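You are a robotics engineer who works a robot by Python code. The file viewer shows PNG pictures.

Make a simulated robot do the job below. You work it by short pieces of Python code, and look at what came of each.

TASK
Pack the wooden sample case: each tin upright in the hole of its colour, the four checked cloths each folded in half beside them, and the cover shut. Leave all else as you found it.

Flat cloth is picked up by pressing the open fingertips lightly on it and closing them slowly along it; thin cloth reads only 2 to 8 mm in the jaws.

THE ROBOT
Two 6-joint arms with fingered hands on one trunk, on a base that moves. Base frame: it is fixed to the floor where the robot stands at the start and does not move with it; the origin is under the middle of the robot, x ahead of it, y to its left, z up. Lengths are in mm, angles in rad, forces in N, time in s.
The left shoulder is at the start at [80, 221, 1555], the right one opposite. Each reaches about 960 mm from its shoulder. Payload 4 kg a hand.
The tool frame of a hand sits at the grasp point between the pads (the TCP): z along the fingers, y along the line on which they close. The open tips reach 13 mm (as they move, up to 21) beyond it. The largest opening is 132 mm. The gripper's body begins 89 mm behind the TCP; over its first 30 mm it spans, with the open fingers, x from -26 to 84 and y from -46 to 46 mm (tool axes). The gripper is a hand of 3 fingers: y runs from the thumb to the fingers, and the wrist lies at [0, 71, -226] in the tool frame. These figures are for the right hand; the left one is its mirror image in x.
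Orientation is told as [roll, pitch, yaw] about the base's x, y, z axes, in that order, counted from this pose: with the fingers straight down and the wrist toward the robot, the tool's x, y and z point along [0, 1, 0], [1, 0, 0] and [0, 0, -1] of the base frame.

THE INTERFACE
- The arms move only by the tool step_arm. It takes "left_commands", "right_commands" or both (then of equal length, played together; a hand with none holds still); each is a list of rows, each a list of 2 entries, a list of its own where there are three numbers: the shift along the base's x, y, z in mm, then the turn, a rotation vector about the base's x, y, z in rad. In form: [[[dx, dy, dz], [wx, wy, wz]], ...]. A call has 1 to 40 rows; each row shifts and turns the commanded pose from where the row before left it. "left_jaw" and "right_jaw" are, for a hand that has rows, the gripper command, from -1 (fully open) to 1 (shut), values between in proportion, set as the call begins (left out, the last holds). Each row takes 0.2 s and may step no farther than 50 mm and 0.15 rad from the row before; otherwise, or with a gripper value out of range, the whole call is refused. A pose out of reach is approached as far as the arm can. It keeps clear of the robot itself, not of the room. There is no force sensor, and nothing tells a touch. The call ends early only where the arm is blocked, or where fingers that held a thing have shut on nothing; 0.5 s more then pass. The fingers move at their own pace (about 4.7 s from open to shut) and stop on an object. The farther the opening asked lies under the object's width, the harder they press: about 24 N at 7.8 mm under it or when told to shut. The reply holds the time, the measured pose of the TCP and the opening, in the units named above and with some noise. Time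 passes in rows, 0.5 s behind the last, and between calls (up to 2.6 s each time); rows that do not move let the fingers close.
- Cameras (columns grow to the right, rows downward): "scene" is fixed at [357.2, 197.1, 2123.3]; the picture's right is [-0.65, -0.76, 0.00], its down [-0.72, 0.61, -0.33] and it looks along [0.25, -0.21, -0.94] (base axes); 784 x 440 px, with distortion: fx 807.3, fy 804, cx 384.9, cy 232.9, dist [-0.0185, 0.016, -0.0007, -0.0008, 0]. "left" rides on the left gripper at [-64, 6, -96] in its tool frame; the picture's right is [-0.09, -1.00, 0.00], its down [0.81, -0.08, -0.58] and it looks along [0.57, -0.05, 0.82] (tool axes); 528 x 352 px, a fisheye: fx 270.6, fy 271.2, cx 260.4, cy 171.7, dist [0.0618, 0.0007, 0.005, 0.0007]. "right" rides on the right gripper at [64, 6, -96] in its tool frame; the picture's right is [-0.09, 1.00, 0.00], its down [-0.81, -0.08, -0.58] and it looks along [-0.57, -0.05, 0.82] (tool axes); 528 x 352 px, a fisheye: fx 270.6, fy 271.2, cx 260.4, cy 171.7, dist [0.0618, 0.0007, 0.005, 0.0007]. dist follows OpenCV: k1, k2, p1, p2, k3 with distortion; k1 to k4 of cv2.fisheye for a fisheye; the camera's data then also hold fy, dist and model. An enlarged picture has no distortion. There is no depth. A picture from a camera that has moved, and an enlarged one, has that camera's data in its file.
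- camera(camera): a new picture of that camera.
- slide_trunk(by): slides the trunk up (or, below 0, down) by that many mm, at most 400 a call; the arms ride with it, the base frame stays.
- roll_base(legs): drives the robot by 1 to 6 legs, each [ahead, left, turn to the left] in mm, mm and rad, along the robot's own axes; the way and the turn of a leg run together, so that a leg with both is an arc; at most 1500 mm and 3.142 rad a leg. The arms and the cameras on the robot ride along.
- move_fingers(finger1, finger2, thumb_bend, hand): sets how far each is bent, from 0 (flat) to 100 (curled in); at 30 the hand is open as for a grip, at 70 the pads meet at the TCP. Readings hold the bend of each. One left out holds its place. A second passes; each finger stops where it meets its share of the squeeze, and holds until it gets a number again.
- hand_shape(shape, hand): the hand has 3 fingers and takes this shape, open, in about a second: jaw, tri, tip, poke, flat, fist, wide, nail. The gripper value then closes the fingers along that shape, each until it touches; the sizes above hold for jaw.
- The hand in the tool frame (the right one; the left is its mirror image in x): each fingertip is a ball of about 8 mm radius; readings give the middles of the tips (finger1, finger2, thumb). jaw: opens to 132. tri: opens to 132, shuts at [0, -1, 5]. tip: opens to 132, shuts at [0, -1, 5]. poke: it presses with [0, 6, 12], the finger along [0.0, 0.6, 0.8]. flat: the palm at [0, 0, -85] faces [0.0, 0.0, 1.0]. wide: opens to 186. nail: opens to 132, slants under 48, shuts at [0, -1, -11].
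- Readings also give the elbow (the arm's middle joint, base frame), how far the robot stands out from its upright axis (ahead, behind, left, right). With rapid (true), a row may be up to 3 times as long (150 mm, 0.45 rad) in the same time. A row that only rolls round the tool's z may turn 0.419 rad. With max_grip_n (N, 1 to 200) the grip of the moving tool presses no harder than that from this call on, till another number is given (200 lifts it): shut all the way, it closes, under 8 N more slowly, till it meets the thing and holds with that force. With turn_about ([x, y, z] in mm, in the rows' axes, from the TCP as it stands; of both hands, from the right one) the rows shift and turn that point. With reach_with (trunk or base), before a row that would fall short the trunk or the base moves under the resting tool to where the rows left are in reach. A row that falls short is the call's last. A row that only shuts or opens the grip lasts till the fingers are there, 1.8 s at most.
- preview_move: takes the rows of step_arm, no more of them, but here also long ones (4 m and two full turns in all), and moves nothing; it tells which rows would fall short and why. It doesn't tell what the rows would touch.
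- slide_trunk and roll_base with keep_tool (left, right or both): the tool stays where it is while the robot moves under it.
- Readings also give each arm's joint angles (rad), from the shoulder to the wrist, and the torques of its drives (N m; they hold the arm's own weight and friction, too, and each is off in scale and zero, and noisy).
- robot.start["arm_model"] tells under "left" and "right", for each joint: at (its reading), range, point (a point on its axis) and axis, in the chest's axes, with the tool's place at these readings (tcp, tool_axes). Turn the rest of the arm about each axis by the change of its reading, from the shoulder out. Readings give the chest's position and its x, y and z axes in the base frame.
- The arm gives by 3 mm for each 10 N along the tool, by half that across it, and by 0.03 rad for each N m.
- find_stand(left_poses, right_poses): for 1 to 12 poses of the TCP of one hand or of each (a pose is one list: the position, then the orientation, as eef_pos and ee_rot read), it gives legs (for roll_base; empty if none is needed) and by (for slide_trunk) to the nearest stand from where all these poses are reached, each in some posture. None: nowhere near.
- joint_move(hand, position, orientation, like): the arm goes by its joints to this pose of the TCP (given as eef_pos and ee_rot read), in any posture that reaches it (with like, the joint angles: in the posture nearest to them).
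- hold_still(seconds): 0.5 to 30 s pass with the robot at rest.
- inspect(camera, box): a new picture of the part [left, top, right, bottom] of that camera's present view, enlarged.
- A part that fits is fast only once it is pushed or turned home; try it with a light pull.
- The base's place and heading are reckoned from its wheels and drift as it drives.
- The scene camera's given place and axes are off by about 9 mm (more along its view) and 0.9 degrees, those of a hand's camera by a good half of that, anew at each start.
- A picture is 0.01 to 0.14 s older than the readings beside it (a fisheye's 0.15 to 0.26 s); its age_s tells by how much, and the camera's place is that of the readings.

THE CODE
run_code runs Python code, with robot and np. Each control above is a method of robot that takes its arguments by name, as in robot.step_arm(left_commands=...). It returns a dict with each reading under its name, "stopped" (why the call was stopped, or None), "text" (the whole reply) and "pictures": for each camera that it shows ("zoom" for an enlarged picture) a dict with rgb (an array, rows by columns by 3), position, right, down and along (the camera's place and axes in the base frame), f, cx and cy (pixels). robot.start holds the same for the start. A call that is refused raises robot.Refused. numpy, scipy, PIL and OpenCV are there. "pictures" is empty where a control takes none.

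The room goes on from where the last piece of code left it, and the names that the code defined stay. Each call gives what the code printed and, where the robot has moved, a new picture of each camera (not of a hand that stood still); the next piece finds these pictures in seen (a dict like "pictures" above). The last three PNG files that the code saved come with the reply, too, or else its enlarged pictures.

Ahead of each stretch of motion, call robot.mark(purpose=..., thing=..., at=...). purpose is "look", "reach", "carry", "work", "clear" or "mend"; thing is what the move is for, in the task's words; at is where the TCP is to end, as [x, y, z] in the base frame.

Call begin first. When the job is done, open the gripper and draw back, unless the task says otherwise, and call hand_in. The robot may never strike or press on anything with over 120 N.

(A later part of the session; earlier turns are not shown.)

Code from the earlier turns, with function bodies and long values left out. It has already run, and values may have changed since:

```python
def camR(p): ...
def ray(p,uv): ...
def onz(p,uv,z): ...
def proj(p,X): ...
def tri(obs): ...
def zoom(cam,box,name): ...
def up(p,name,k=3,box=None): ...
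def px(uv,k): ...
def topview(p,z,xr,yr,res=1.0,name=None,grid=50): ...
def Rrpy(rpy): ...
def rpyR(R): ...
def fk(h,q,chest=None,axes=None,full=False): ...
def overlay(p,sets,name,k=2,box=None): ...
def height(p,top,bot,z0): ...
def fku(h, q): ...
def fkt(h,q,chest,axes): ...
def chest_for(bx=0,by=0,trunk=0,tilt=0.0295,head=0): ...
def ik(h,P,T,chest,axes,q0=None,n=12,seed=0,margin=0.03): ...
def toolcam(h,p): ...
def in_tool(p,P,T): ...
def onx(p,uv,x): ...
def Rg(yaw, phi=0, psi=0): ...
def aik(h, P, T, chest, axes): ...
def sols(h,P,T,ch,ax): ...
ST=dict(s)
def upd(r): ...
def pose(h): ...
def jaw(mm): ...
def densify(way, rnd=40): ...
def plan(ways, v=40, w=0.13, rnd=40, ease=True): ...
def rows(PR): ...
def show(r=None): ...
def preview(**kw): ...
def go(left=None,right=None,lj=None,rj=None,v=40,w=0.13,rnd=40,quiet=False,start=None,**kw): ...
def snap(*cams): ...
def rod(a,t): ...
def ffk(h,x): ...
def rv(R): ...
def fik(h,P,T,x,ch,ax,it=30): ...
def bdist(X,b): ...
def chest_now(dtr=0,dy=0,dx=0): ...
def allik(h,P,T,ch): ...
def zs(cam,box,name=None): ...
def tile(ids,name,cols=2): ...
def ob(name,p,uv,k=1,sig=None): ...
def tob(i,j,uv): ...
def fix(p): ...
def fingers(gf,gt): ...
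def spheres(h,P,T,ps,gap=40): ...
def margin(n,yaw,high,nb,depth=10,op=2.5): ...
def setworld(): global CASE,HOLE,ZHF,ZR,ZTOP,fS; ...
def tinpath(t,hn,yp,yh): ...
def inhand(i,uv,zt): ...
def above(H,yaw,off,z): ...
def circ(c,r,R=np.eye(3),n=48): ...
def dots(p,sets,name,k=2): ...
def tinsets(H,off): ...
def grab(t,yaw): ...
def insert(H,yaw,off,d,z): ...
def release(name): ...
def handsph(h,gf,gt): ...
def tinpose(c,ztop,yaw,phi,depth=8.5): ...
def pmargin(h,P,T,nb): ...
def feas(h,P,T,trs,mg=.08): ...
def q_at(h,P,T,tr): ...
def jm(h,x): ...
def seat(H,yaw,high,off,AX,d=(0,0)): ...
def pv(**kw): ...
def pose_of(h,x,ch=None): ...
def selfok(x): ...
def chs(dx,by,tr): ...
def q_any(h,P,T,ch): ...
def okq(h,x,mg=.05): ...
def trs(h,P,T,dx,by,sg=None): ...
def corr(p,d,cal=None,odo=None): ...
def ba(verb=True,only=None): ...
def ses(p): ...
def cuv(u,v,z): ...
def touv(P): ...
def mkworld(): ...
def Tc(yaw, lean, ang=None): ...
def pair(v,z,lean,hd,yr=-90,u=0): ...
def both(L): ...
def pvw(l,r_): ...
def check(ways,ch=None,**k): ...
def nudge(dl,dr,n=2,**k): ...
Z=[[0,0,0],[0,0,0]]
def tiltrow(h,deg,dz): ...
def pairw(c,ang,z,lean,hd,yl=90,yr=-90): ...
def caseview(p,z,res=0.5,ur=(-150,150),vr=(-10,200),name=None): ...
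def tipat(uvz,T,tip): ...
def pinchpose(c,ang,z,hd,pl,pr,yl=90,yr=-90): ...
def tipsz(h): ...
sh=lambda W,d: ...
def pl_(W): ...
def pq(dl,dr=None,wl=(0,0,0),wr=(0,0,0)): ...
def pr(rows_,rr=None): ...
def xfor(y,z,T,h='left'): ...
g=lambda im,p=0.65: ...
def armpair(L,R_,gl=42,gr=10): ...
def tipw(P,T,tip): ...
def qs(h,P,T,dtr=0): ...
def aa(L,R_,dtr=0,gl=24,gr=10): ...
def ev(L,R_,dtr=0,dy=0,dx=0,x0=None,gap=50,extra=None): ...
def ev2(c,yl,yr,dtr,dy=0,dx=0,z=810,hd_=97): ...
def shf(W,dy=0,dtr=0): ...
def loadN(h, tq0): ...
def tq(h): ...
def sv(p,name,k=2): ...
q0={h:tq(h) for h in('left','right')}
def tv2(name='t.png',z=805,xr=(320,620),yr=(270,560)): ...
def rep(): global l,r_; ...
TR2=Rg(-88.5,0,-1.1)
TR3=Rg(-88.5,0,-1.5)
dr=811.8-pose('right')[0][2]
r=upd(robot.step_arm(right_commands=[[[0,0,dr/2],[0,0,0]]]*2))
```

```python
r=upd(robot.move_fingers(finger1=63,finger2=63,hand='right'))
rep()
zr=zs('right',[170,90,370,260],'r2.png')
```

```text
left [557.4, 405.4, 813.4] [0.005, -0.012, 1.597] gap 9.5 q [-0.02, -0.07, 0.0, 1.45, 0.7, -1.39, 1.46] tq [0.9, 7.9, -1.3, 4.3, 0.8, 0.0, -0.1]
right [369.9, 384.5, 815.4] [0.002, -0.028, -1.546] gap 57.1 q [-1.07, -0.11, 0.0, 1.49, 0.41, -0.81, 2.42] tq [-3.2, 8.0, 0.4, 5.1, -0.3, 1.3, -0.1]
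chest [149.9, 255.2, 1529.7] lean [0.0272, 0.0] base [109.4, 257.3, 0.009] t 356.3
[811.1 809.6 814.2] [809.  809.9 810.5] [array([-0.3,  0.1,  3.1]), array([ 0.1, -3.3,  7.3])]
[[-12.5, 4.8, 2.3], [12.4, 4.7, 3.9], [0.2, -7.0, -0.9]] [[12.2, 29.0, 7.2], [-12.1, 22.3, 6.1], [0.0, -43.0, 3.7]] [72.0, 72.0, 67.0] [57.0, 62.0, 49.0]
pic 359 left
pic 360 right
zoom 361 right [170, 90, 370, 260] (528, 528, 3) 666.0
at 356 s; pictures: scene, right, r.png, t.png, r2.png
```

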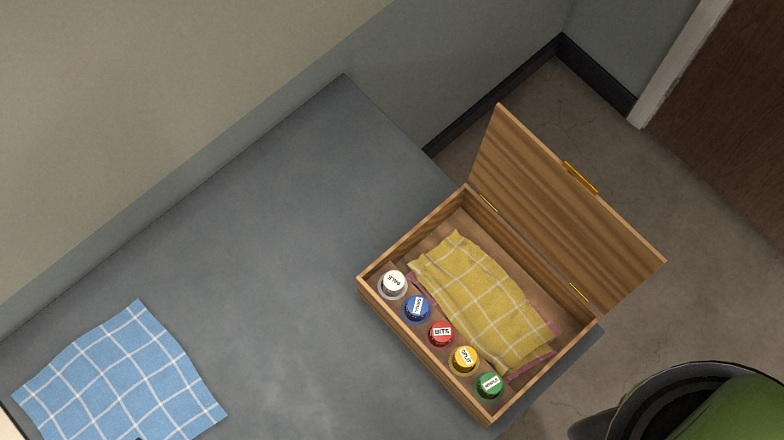

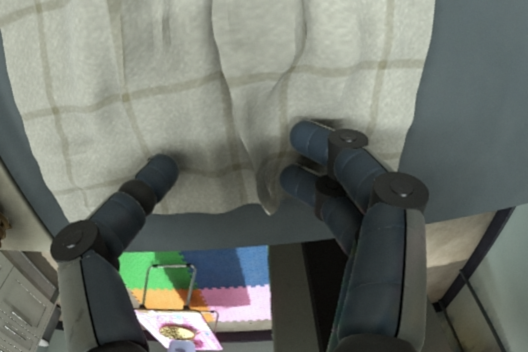

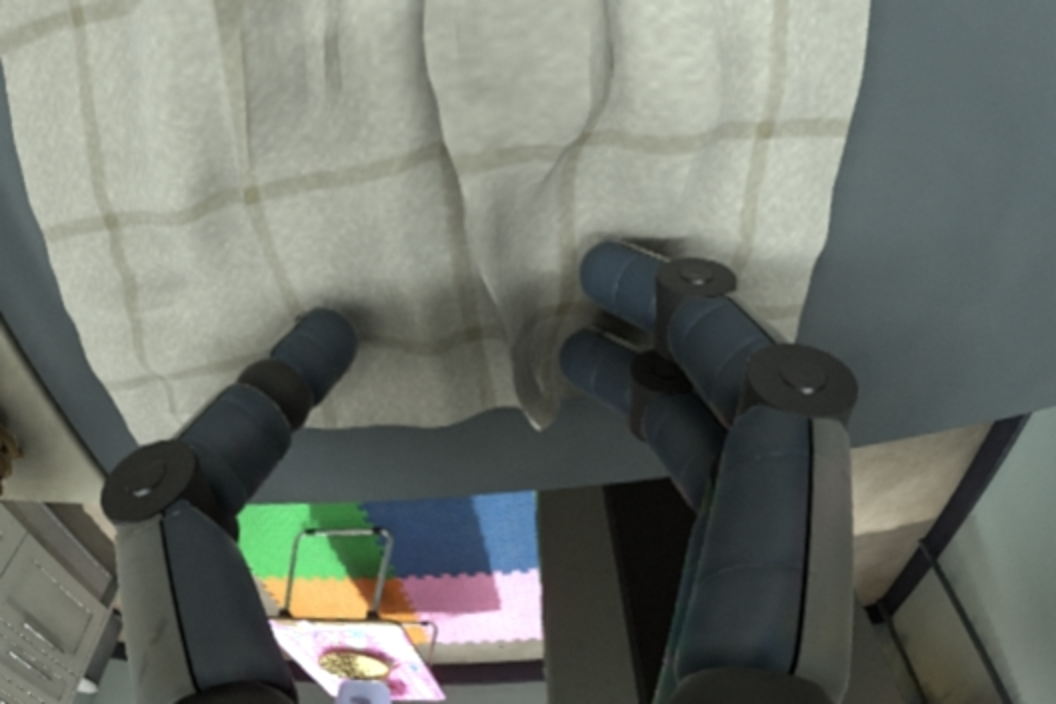

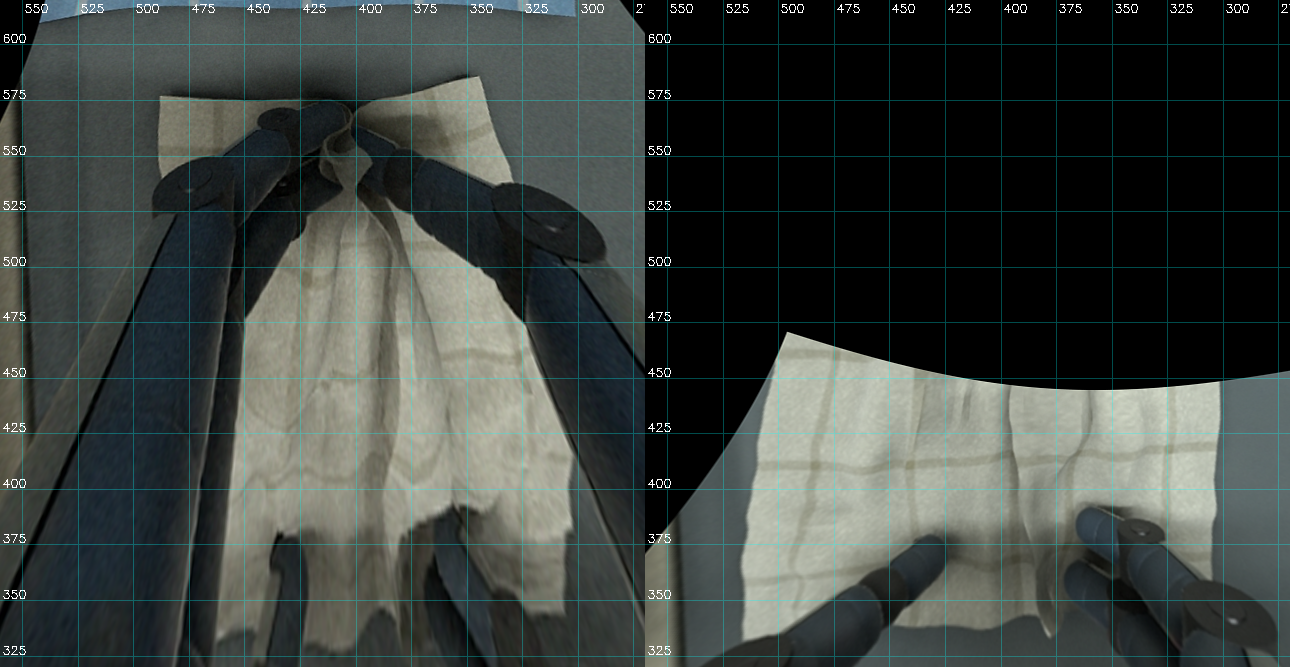

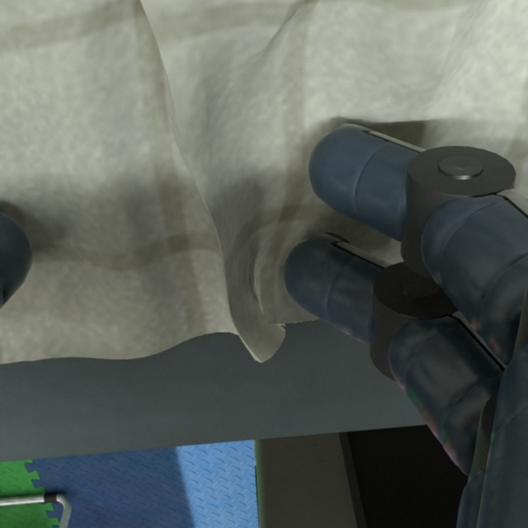

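```python
r=upd(robot.move_fingers(finger1=70,finger2=70,hand='right')); print(ST['right_fingertips'],tipsz('right'))
z1=zs('right',[170,90,370,260],'r1.png')
r=upd(robot.move_fingers(thumb_bend=60,hand='right'))
show(r); print(ST['right_fingertips'],tipsz('right'),loadN('right',q0['right']))
l,r_=snap('left','right'); sv(l,'l.png')
zr=zs('right',[170,90,370,260],'r2.png')
```

```text
[[12.0, 24.9, 8.0], [-12.8, 12.1, 5.7], [-0.5, -42.2, 3.1]] [809.4 811.2 811.6]
zoom 362 right [170, 90, 370, 260] (528, 528, 3) 666.0
left [557.4, 405.0, 813.5] [0.005, -0.012, 1.595] gap 9.5 q [-0.01, -0.07, 0.0, 1.45, 0.7, -1.39, 1.46] tq [1.0, 7.7, -1.9, 4.7, 0.9, -0.0, -0.2]
right [370.1, 382.6, 816.7] [0.005, -0.042, -1.552] gap 37.4 q [-1.08, -0.11, 0.0, 1.49, 0.39, -0.82, 2.44] tq [-3.3, 10.3, 0.6, 4.6, 0.2, 2.1, -0.2]
chest [149.6, 254.4, 1529.7] lean [0.027, -0.0006] base [109.4, 257.3, 0.009] t 358.2
[[12.0, 24.9, 8.0], [-12.1, 10.4, 5.5], [-0.2, -26.2, 3.8]] [809.8 811.6 811.8] [ -1.9 -10.   14.2]
pic 363 left
pic 364 right
zoom 365 right [170, 90, 370, 260] (528, 528, 3) 666.0
at 358 s; pictures: scene, right, r1.png, l.png, r2.png
```

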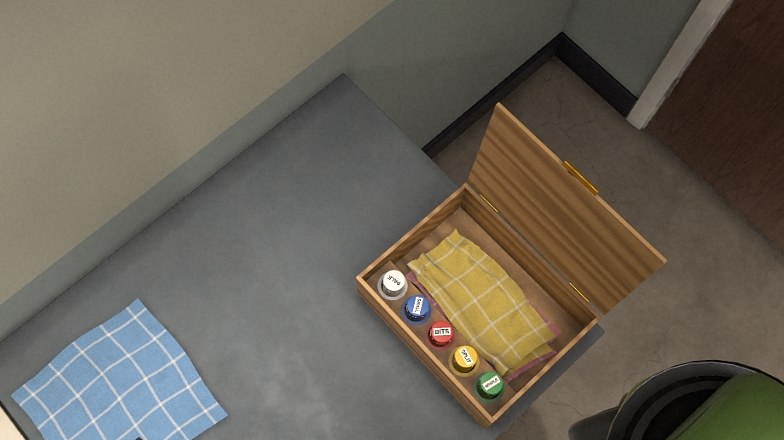

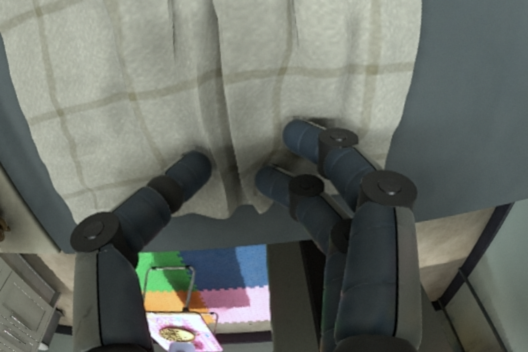

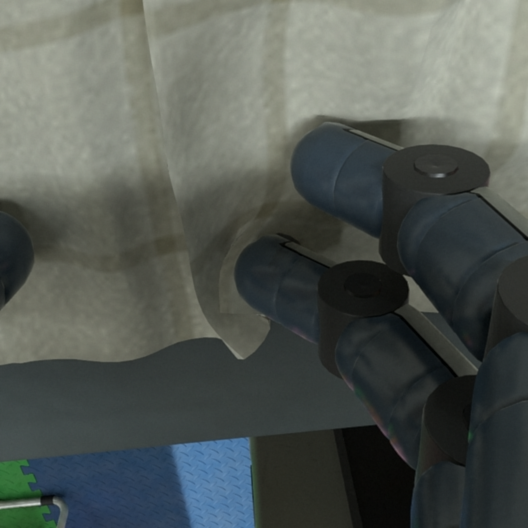

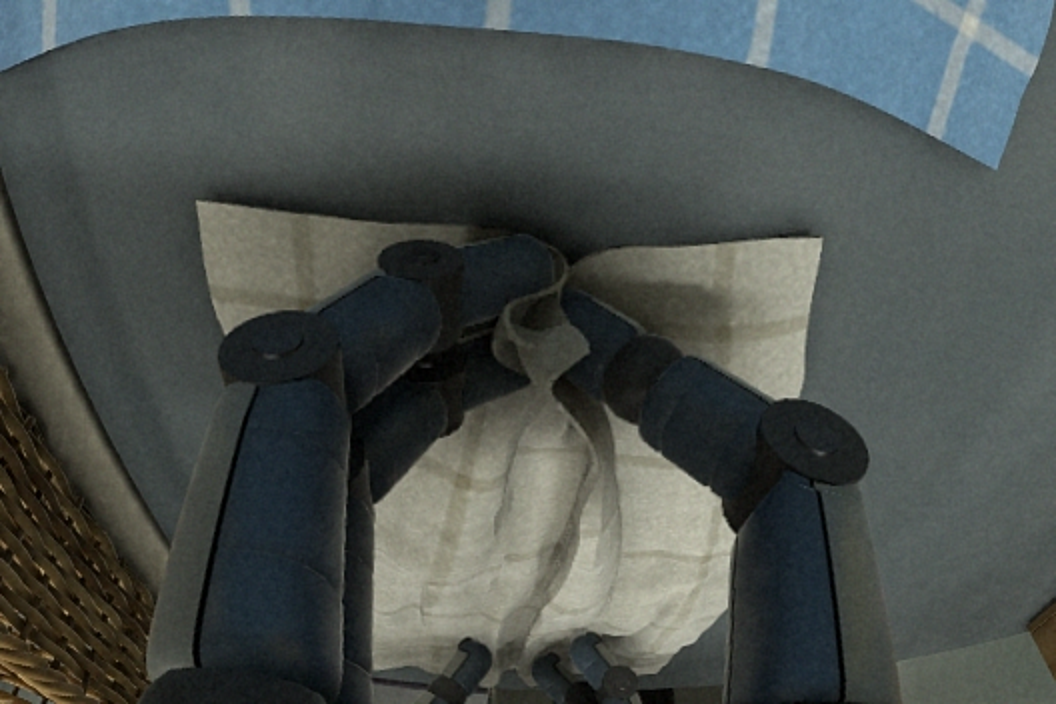

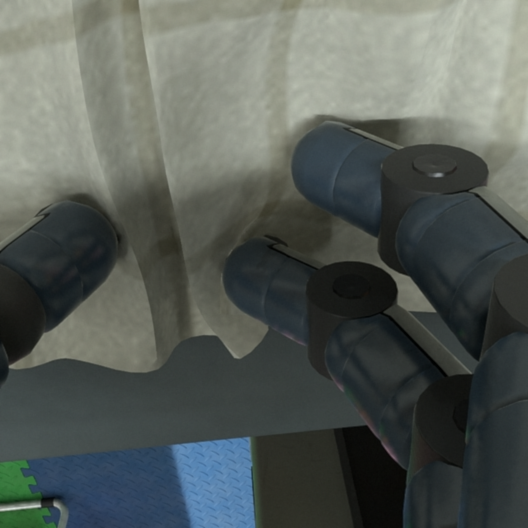

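```python
robot.mark(purpose='mend',thing='white cloth',at=[370,385,815])
r=upd(robot.move_fingers(finger1=58,finger2=58,thumb_bend=50,hand='right')); print(ST['right_fingertips'],tipsz('right'))
r=upd(robot.step_arm(right_commands=[[[0,0,1.5],[0,0,0]]]))
rep()
```

```text
[[12.0, 29.7, 5.2], [-11.9, 28.9, 4.8], [-0.1, -33.9, 4.6]] [810.2 810.6 809.5]
left [557.6, 405.4, 813.5] [0.007, -0.012, 1.597] gap 9.5 q [-0.02, -0.07, 0.0, 1.45, 0.7, -1.39, 1.46] tq [1.0, 7.8, -1.7, 4.9, 0.7, 0.0, -0.1]
right [370.6, 384.4, 815.0] [0.002, -0.023, -1.548] gap 51.4 q [-1.07, -0.12, 0.0, 1.49, 0.42, -0.8, 2.41] tq [-4.0, 9.0, 0.7, 6.9, -0.1, 0.9, 0.3]
chest [150.7, 255.4, 1529.6] lean [0.0277, 0.0001] base [109.4, 257.4, 0.009] t 359.8
[811.2 809.7 814.3] [810.5 811.1 810. ] [array([ 0.7, -0.5,  0.8]), array([ 2.8, -2.2,  0.5])]
[[-12.5, 4.8, 2.3], [12.4, 4.7, 3.9], [0.2, -7.0, -0.9]] [[12.0, 29.7, 5.2], [-10.9, 30.1, 4.6], [0.2, -35.6, 4.2]] [72.0, 72.0, 67.0] [57.0, 57.0, 53.0]
pic 366 left
pic 367 right
at 360 s; pictures: scene, right, l.png, r.png, t.png
```

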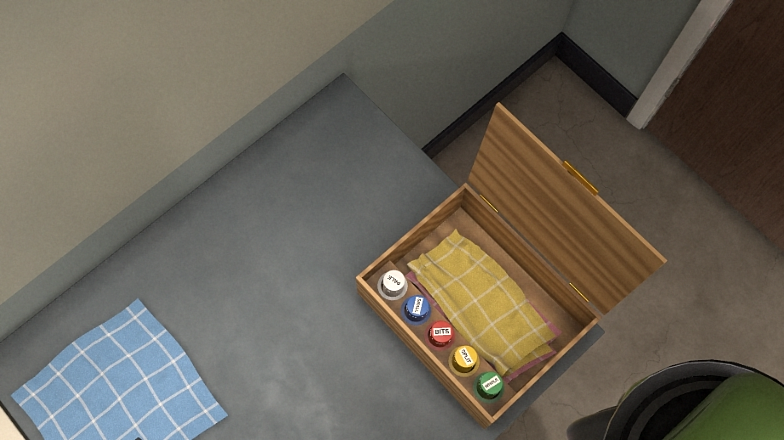

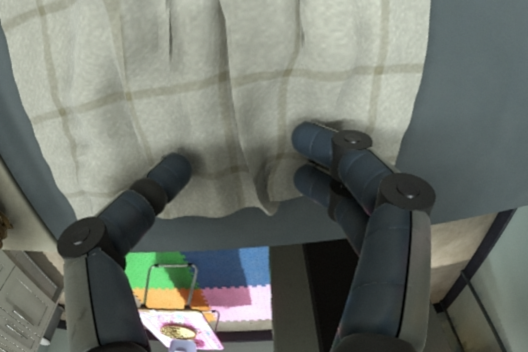

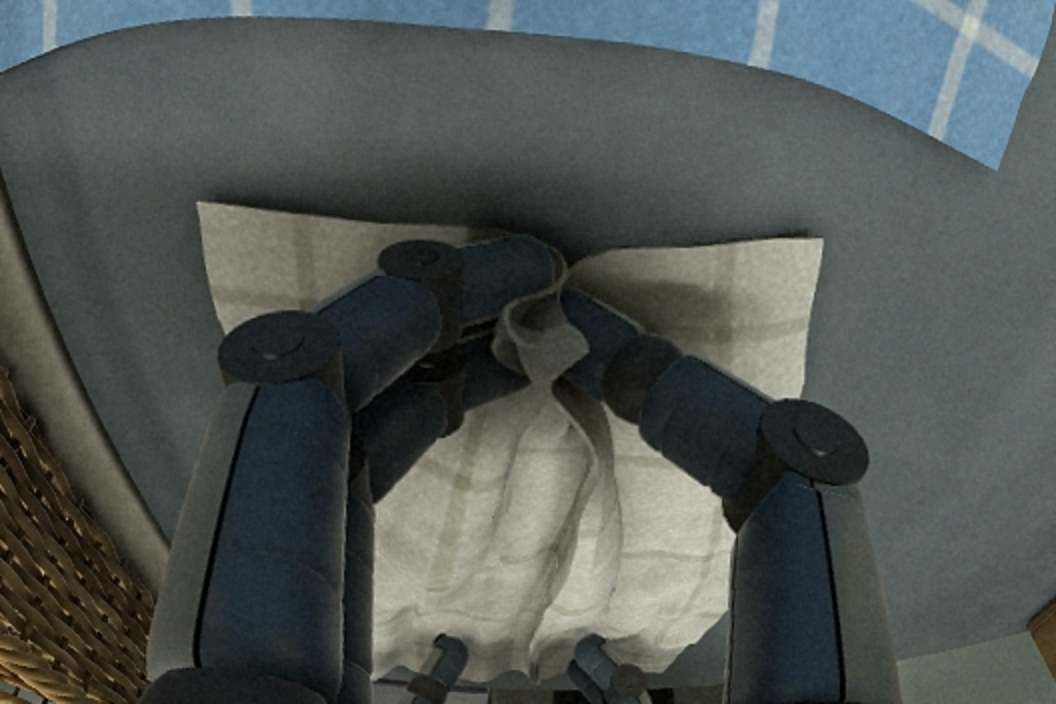

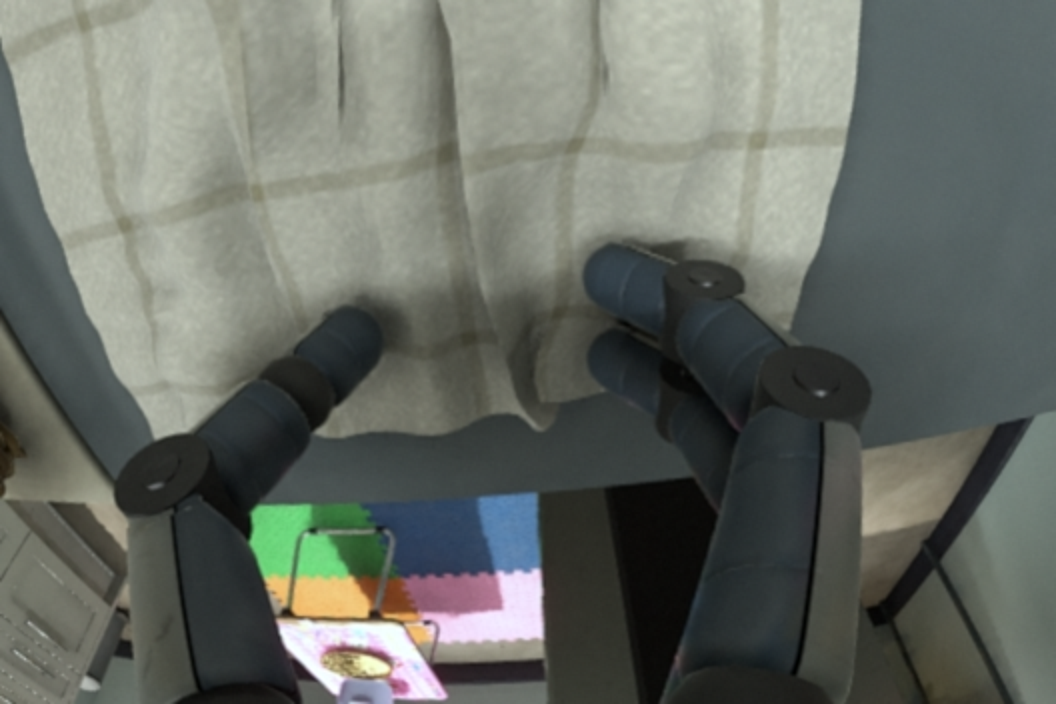

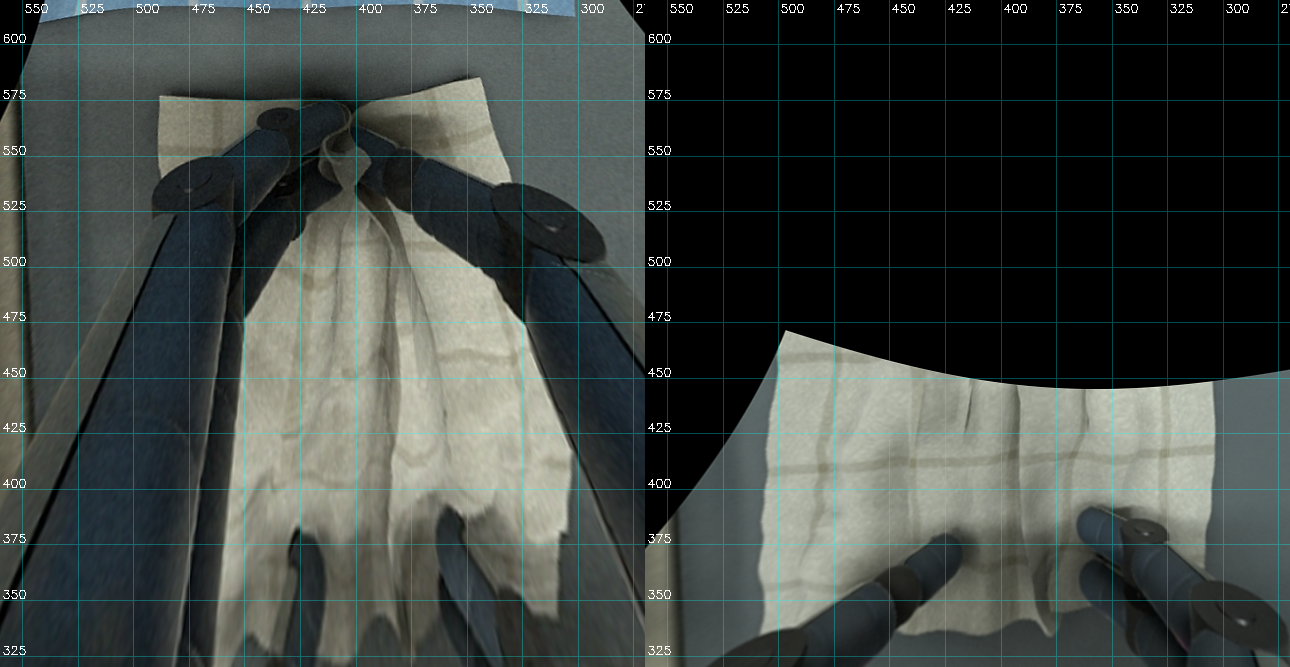

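```python
robot.mark(purpose='work',thing='white cloth',at=[370,385,815])
r=upd(robot.step_arm(right_commands=[Z]*2,right_jaw=1))
rep()
zr=zs('right',[170,90,370,260],'r2.png')
```

```text
left [557.5, 405.7, 813.4] [0.007, -0.012, 1.597] gap 9.5 q [-0.02, -0.07, 0.0, 1.45, 0.7, -1.39, 1.46] tq [1.3, 8.3, -1.7, 4.9, 0.6, 0.0, -0.2]
right [370.5, 385.4, 814.9] [0.002, -0.026, -1.548] gap 8.8 q [-1.07, -0.11, 0.0, 1.48, 0.41, -0.8, 2.42] tq [-2.3, 7.2, 0.2, 6.6, 0.0, 0.5, 0.2]
chest [150.8, 256.0, 1529.7] lean [0.0278, 0.0004] base [109.4, 257.4, 0.009] t 363.4
[811.1 809.6 814.2] [813.  812.8 814.1] [array([ 0., -1.,  1.]), array([ 1.5,  2.8, -1.8])]
[[-12.5, 4.8, 2.3], [12.4, 4.7, 3.9], [0.2, -7.0, -0.9]] [[12.9, -6.2, 1.8], [-11.8, -3.4, 2.0], [0.3, -16.0, 0.4]] [72.0, 72.0, 67.0] [76.0, 75.0, 62.0]
pic 368 left
pic 369 right
zoom 370 right [170, 90, 370, 260] (528, 528, 3) 666.0
at 363 s; pictures: scene, right, r.png, t.png, r2.png
```

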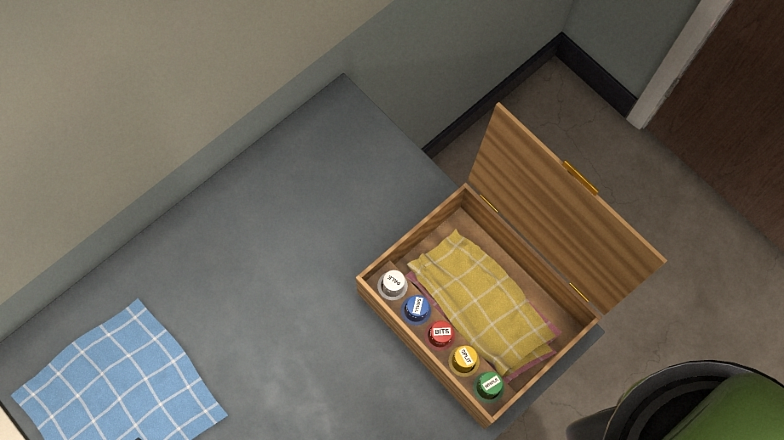

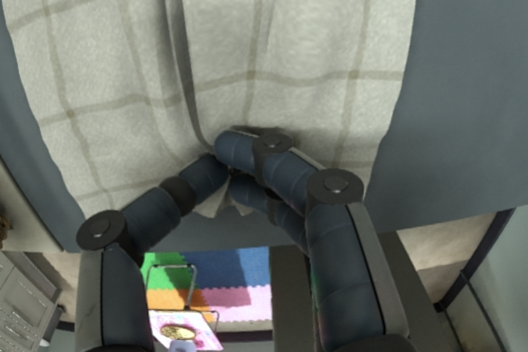

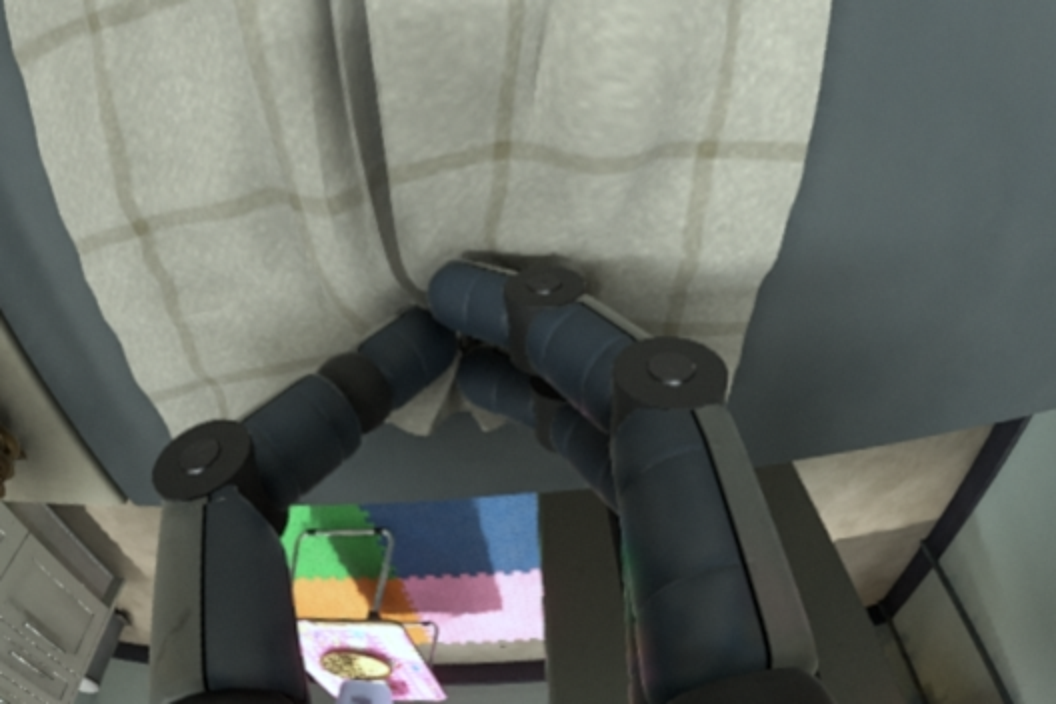

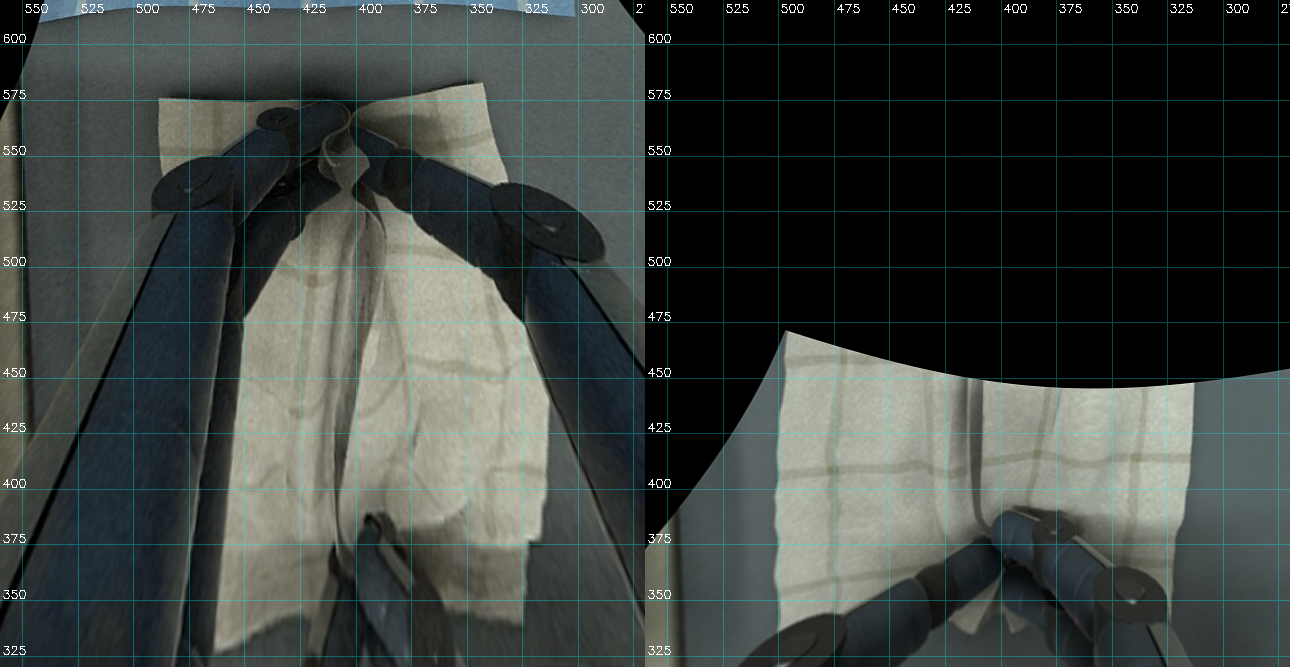

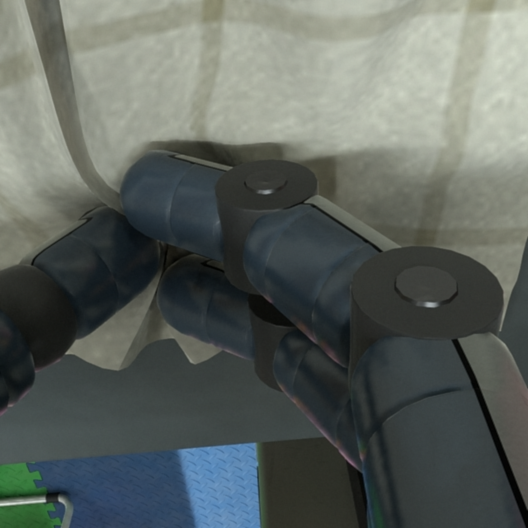

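```python
robot.mark(purpose='work',thing='white cloth',at=[372,392,840])
r=upd(robot.step_arm(right_commands=[[[0.4,1.4,5.4],[0,0,0]]]*5))
rep()
zr=zs('right',[170,90,370,260],'r2.png')
```

```text
left [557.6, 405.8, 813.4] [0.007, -0.012, 1.597] gap 9.5 q [-0.02, -0.07, 0.0, 1.45, 0.7, -1.39, 1.46] tq [0.7, 8.6, -1.7, 4.8, 0.6, 0.0, -0.2]
right [372.1, 392.6, 840.2] [0.002, -0.028, -1.546] gap 7.5 q [-1.08, -0.11, 0.0, 1.56, 0.38, -0.87, 2.46] tq [-3.1, 10.1, 0.2, 8.0, -0.1, 0.6, 0.2]
chest [150.9, 256.1, 1529.6] lean [0.0279, 0.0006] base [109.4, 257.4, 0.009] t 364.8
[811.1 809.6 814.2] [838.3 838.1 838.2] [array([-0.8,  0.3,  2.1]), array([ 1.4, -0.5, -3.3])]
[[-12.5, 4.8, 2.3], [12.4, 4.7, 3.9], [0.2, -7.0, -0.9]] [[12.9, -6.2, 1.8], [-11.8, -3.4, 2.0], [-0.3, -16.0, 1.6]] [72.0, 72.0, 67.0] [76.0, 75.0, 63.0]
pic 371 left
pic 372 right
zoom 373 right [170, 90, 370, 260] (528, 528, 3) 666.0
at 365 s; pictures: scene, right, r.png, t.png, r2.png
```

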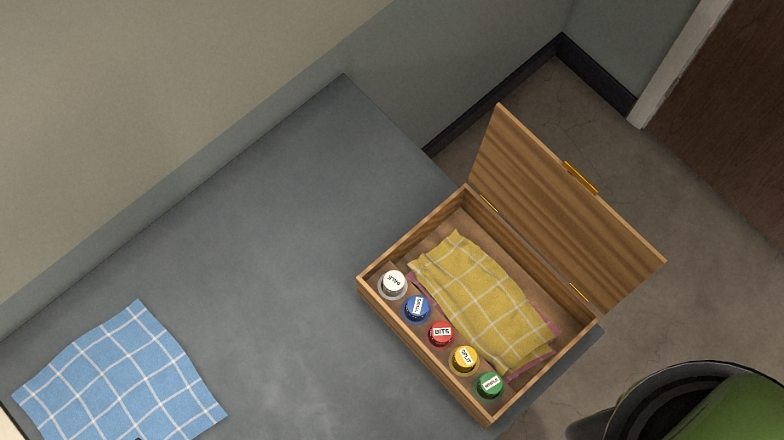

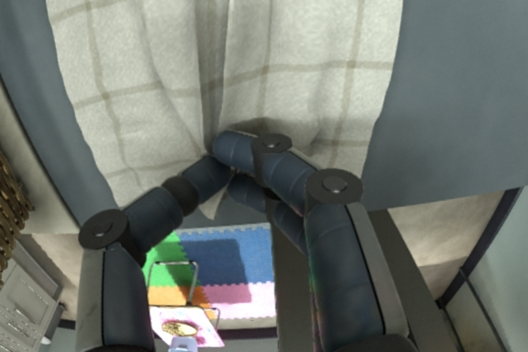

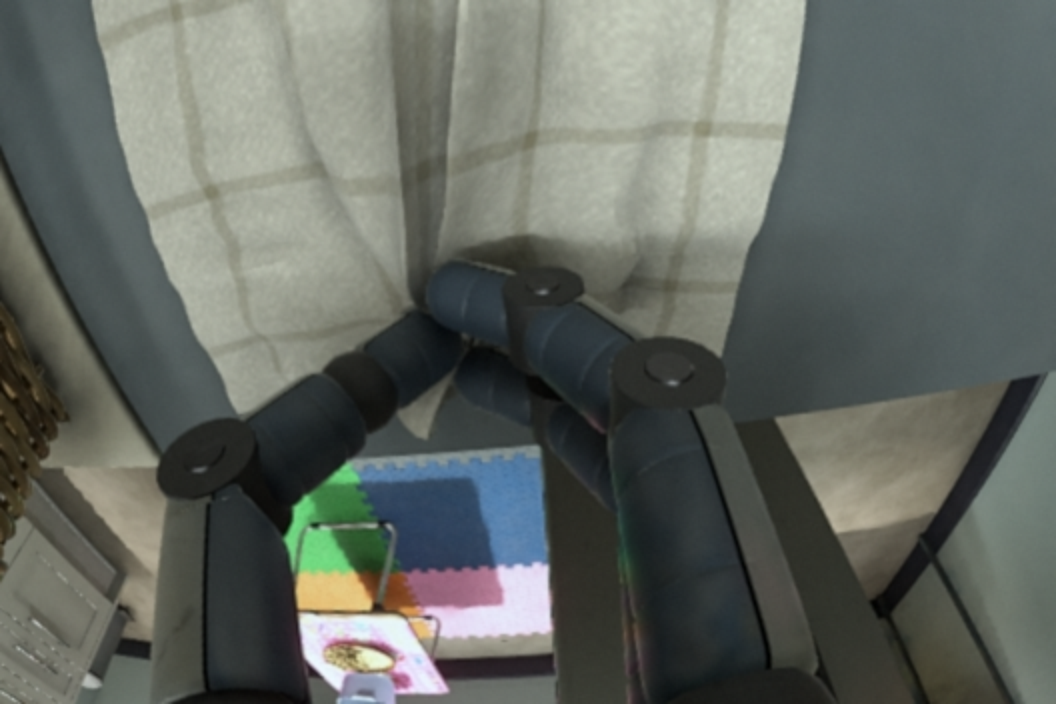

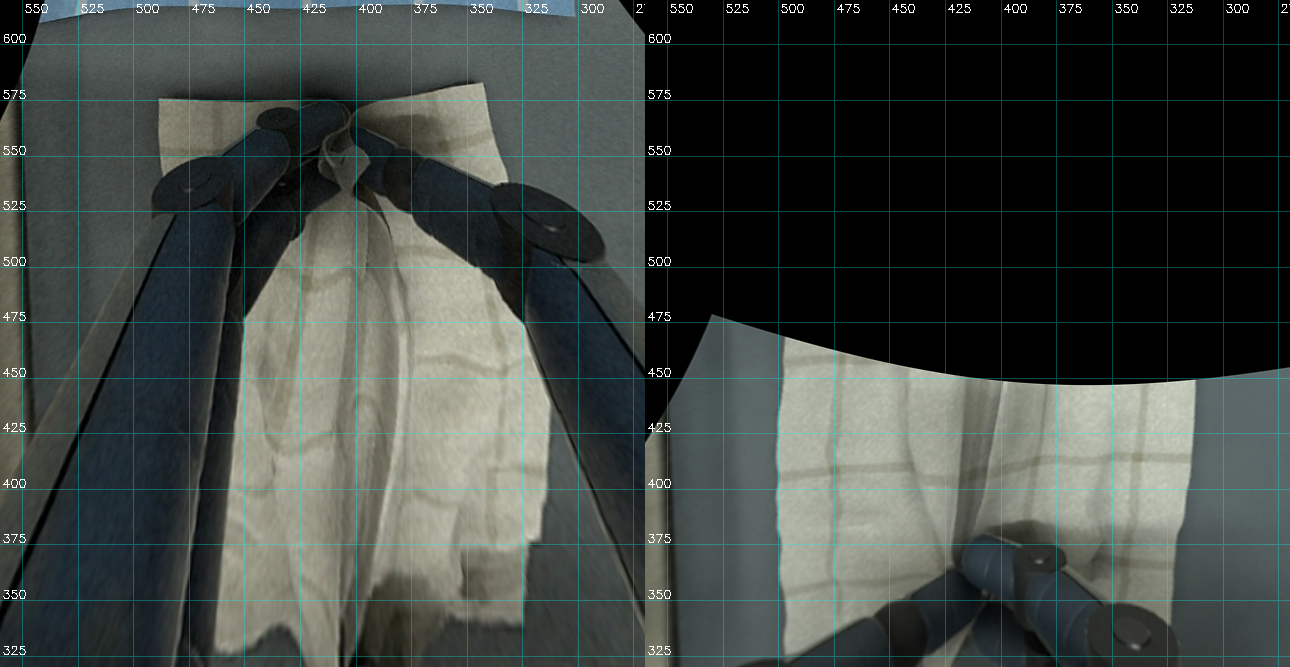

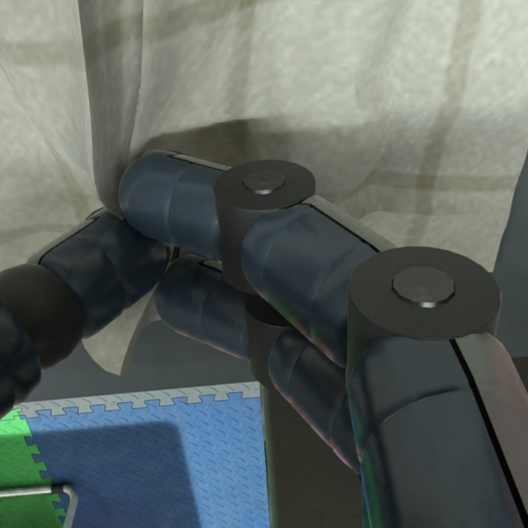

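```python
robot.mark(purpose='mend',thing='white cloth',at=[370,378,830])
go(right=[(np.array([370,378,826.]),TR2)],v=6,quiet=True)
r=upd(robot.step_arm(right_commands=[[[0,0,0],[0,0,0]]]+[[[0,0,3],[0,0,0]]]*3,right_jaw=jaw(14)))
rep()
```

```text
left [557.6, 405.7, 813.4] [0.007, -0.012, 1.597] gap 9.5 q [-0.02, -0.07, 0.0, 1.45, 0.7, -1.39, 1.46] tq [0.9, 7.8, -1.8, 4.5, 0.6, -0.0, -0.2]
right [369.9, 377.8, 834.9] [-0.002, -0.021, -1.545] gap 13.5 q [-1.06, -0.15, 0.0, 1.58, 0.41, -0.86, 2.42] tq [-2.3, 7.8, -0.0, 8.0, -0.1, 0.5, 0.2]
chest [150.9, 256.0, 1529.6] lean [0.0278, 0.0005] base [109.4, 257.4, 0.009] t 368.2
[811.1 809.6 814.2] [830.  830.3 829.5] [array([ 0.1, -0.2,  2.3]), array([ 1.8,  4.3, -6.3])]
[[-12.5, 4.8, 2.3], [12.4, 4.7, 3.9], [0.2, -7.0, -0.9]] [[12.0, 15.2, 5.2], [-12.0, 14.8, 4.9], [-0.7, -16.5, 5.1]] [72.0, 72.0, 67.0] [66.0, 66.0, 66.0]
pic 374 left
pic 375 right
at 368 s; pictures: scene, right, l.png, r.png, t.png
```

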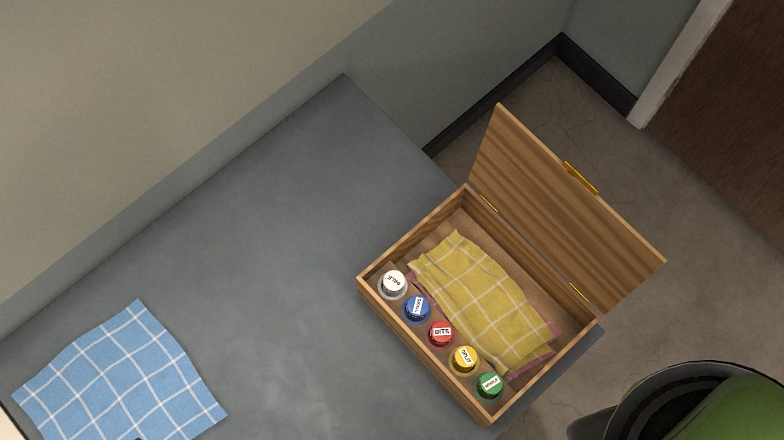

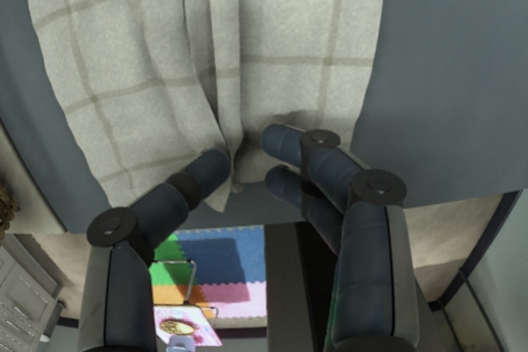

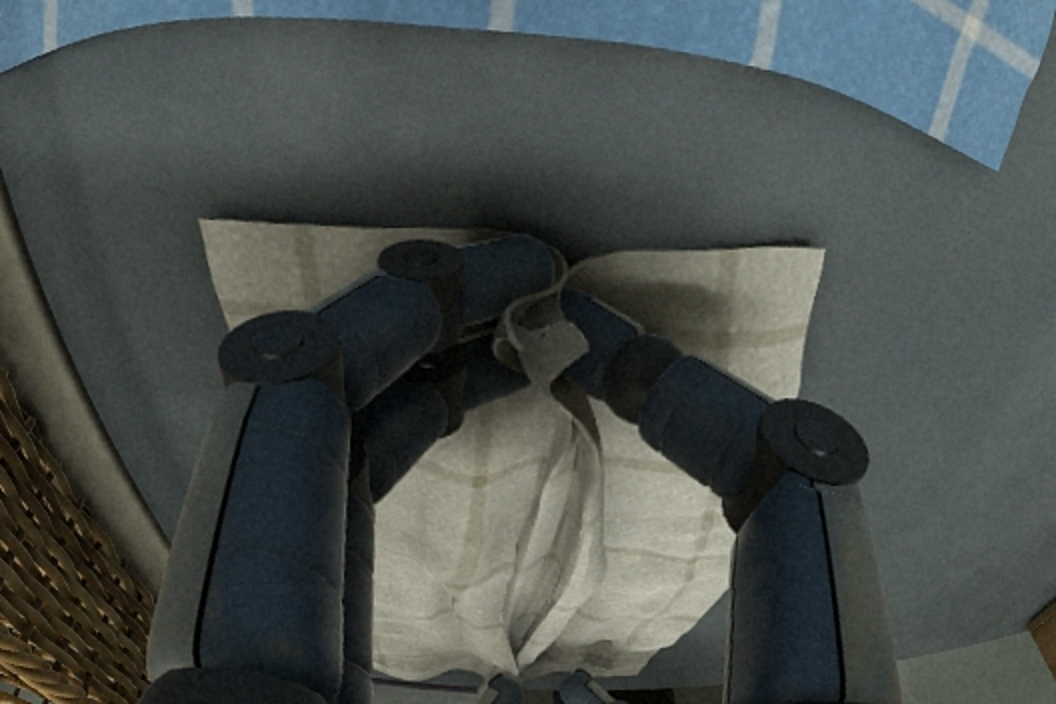

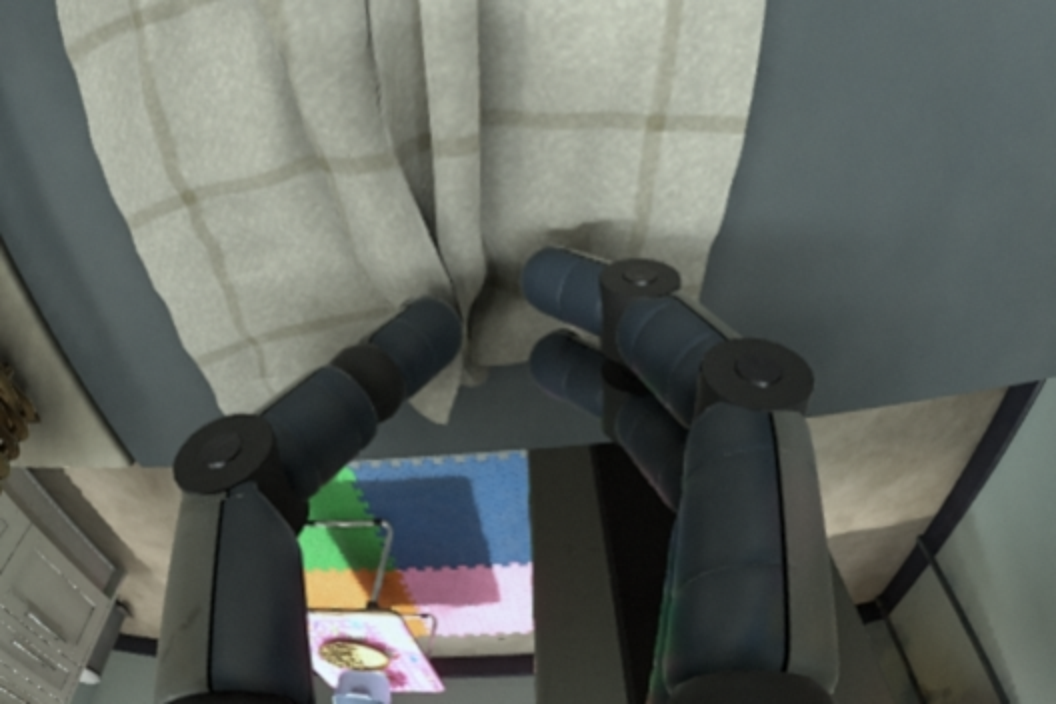

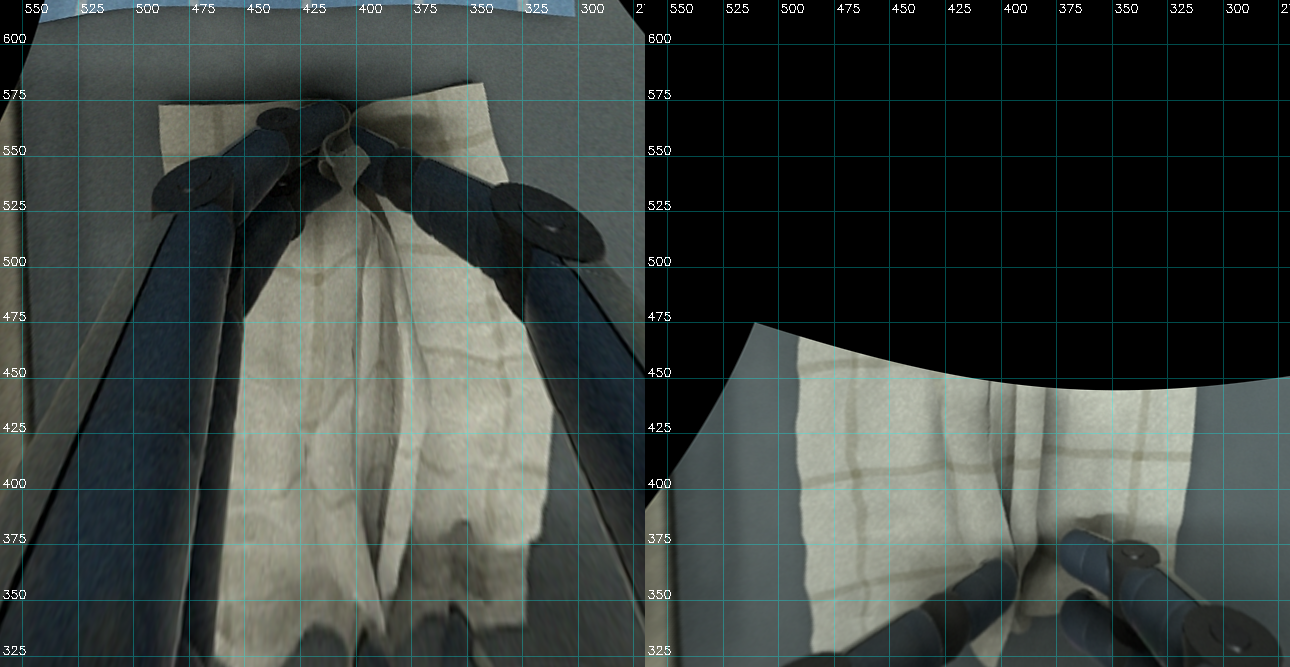

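```python
robot.mark(purpose='mend',thing='white cloth',at=[370,388,814])
go(right=[(np.array([370,388,843.]),TR2)],v=8,quiet=True)
r=upd(robot.move_fingers(finger1=63,finger2=63,thumb_bend=54,hand='right')); print(ST['right_fingertips'])
go(right=[(np.array([370,388,821.]),TR2)],v=8,quiet=True); show(ST)
q0['right']=tq('right')
dr=812.9-pose('right')[0][2]
r=upd(robot.step_arm(right_commands=[[[0,0,dr/2],[0,0,0]]]*2)); print(tipsz('right'),loadN('right',q0['right']))
r=upd(robot.move_fingers(finger1=38,finger2=38,thumb_bend=32,hand='right'))
rep()
```

```text
[[12.5, 19.6, 5.0], [-11.9, 20.1, 4.5], [0.0, -35.1, 4.4]]
left [557.6, 405.7, 813.4] [0.007, -0.012, 1.597] gap 9.5 q [-0.02, -0.07, 0.0, 1.45, 0.7, -1.39, 1.46] tq [0.6, 8.2, -1.6, 4.4, 0.6, 0.0, -0.2]
right [369.6, 387.8, 820.6] [0.002, -0.01, -1.545] gap 41.0 q [-1.07, -0.12, 0.0, 1.51, 0.42, -0.8, 2.41] tq [-2.4, 9.0, 0.2, 7.1, 0.2, 0.8, 0.1]
chest [150.9, 256.0, 1529.6] lean [0.0278, 0.0005] base [109.4, 257.4, 0.009] t 371.3
[810.  810.5 810. ] [-3.7 -0.3  5.3]
left [557.7, 405.7, 813.4] [0.007, -0.01, 1.597] gap 8.6 q [-0.02, -0.07, 0.0, 1.45, 0.7, -1.39, 1.46] tq [1.6, 7.6, -1.6, 4.5, 0.5, 0.1, -0.2]
right [369.7, 389.3, 814.5] [0.003, -0.012, -1.545] gap 112.8 q [-1.08, -0.11, 0.0, 1.48, 0.42, -0.79, 2.4] tq [-1.6, 6.8, 0.7, 5.0, 0.0, 0.3, 0.0]
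chest [150.6, 256.2, 1529.6] lean [0.0277, 0.0006] base [109.4, 257.4, 0.009] t 373.4
[810.8 809.6 814. ] [808.4 809.6 808.7] [array([ 0.5, -1.9,  2. ]), array([-1.1,  1.4,  4.8])]
[[-11.9, 6.3, 2.6], [12.4, 4.7, 3.9], [-0.2, -6.6, -0.7]] [[12.0, 55.9, 6.8], [-11.8, 59.0, 5.6], [0.2, -71.2, 4.9]] [72.0, 72.0, 68.0] [41.0, 39.0, 32.0]
pic 376 left
pic 377 right
at 374 s; pictures: scene, right, l.png, r.png, t.png
```

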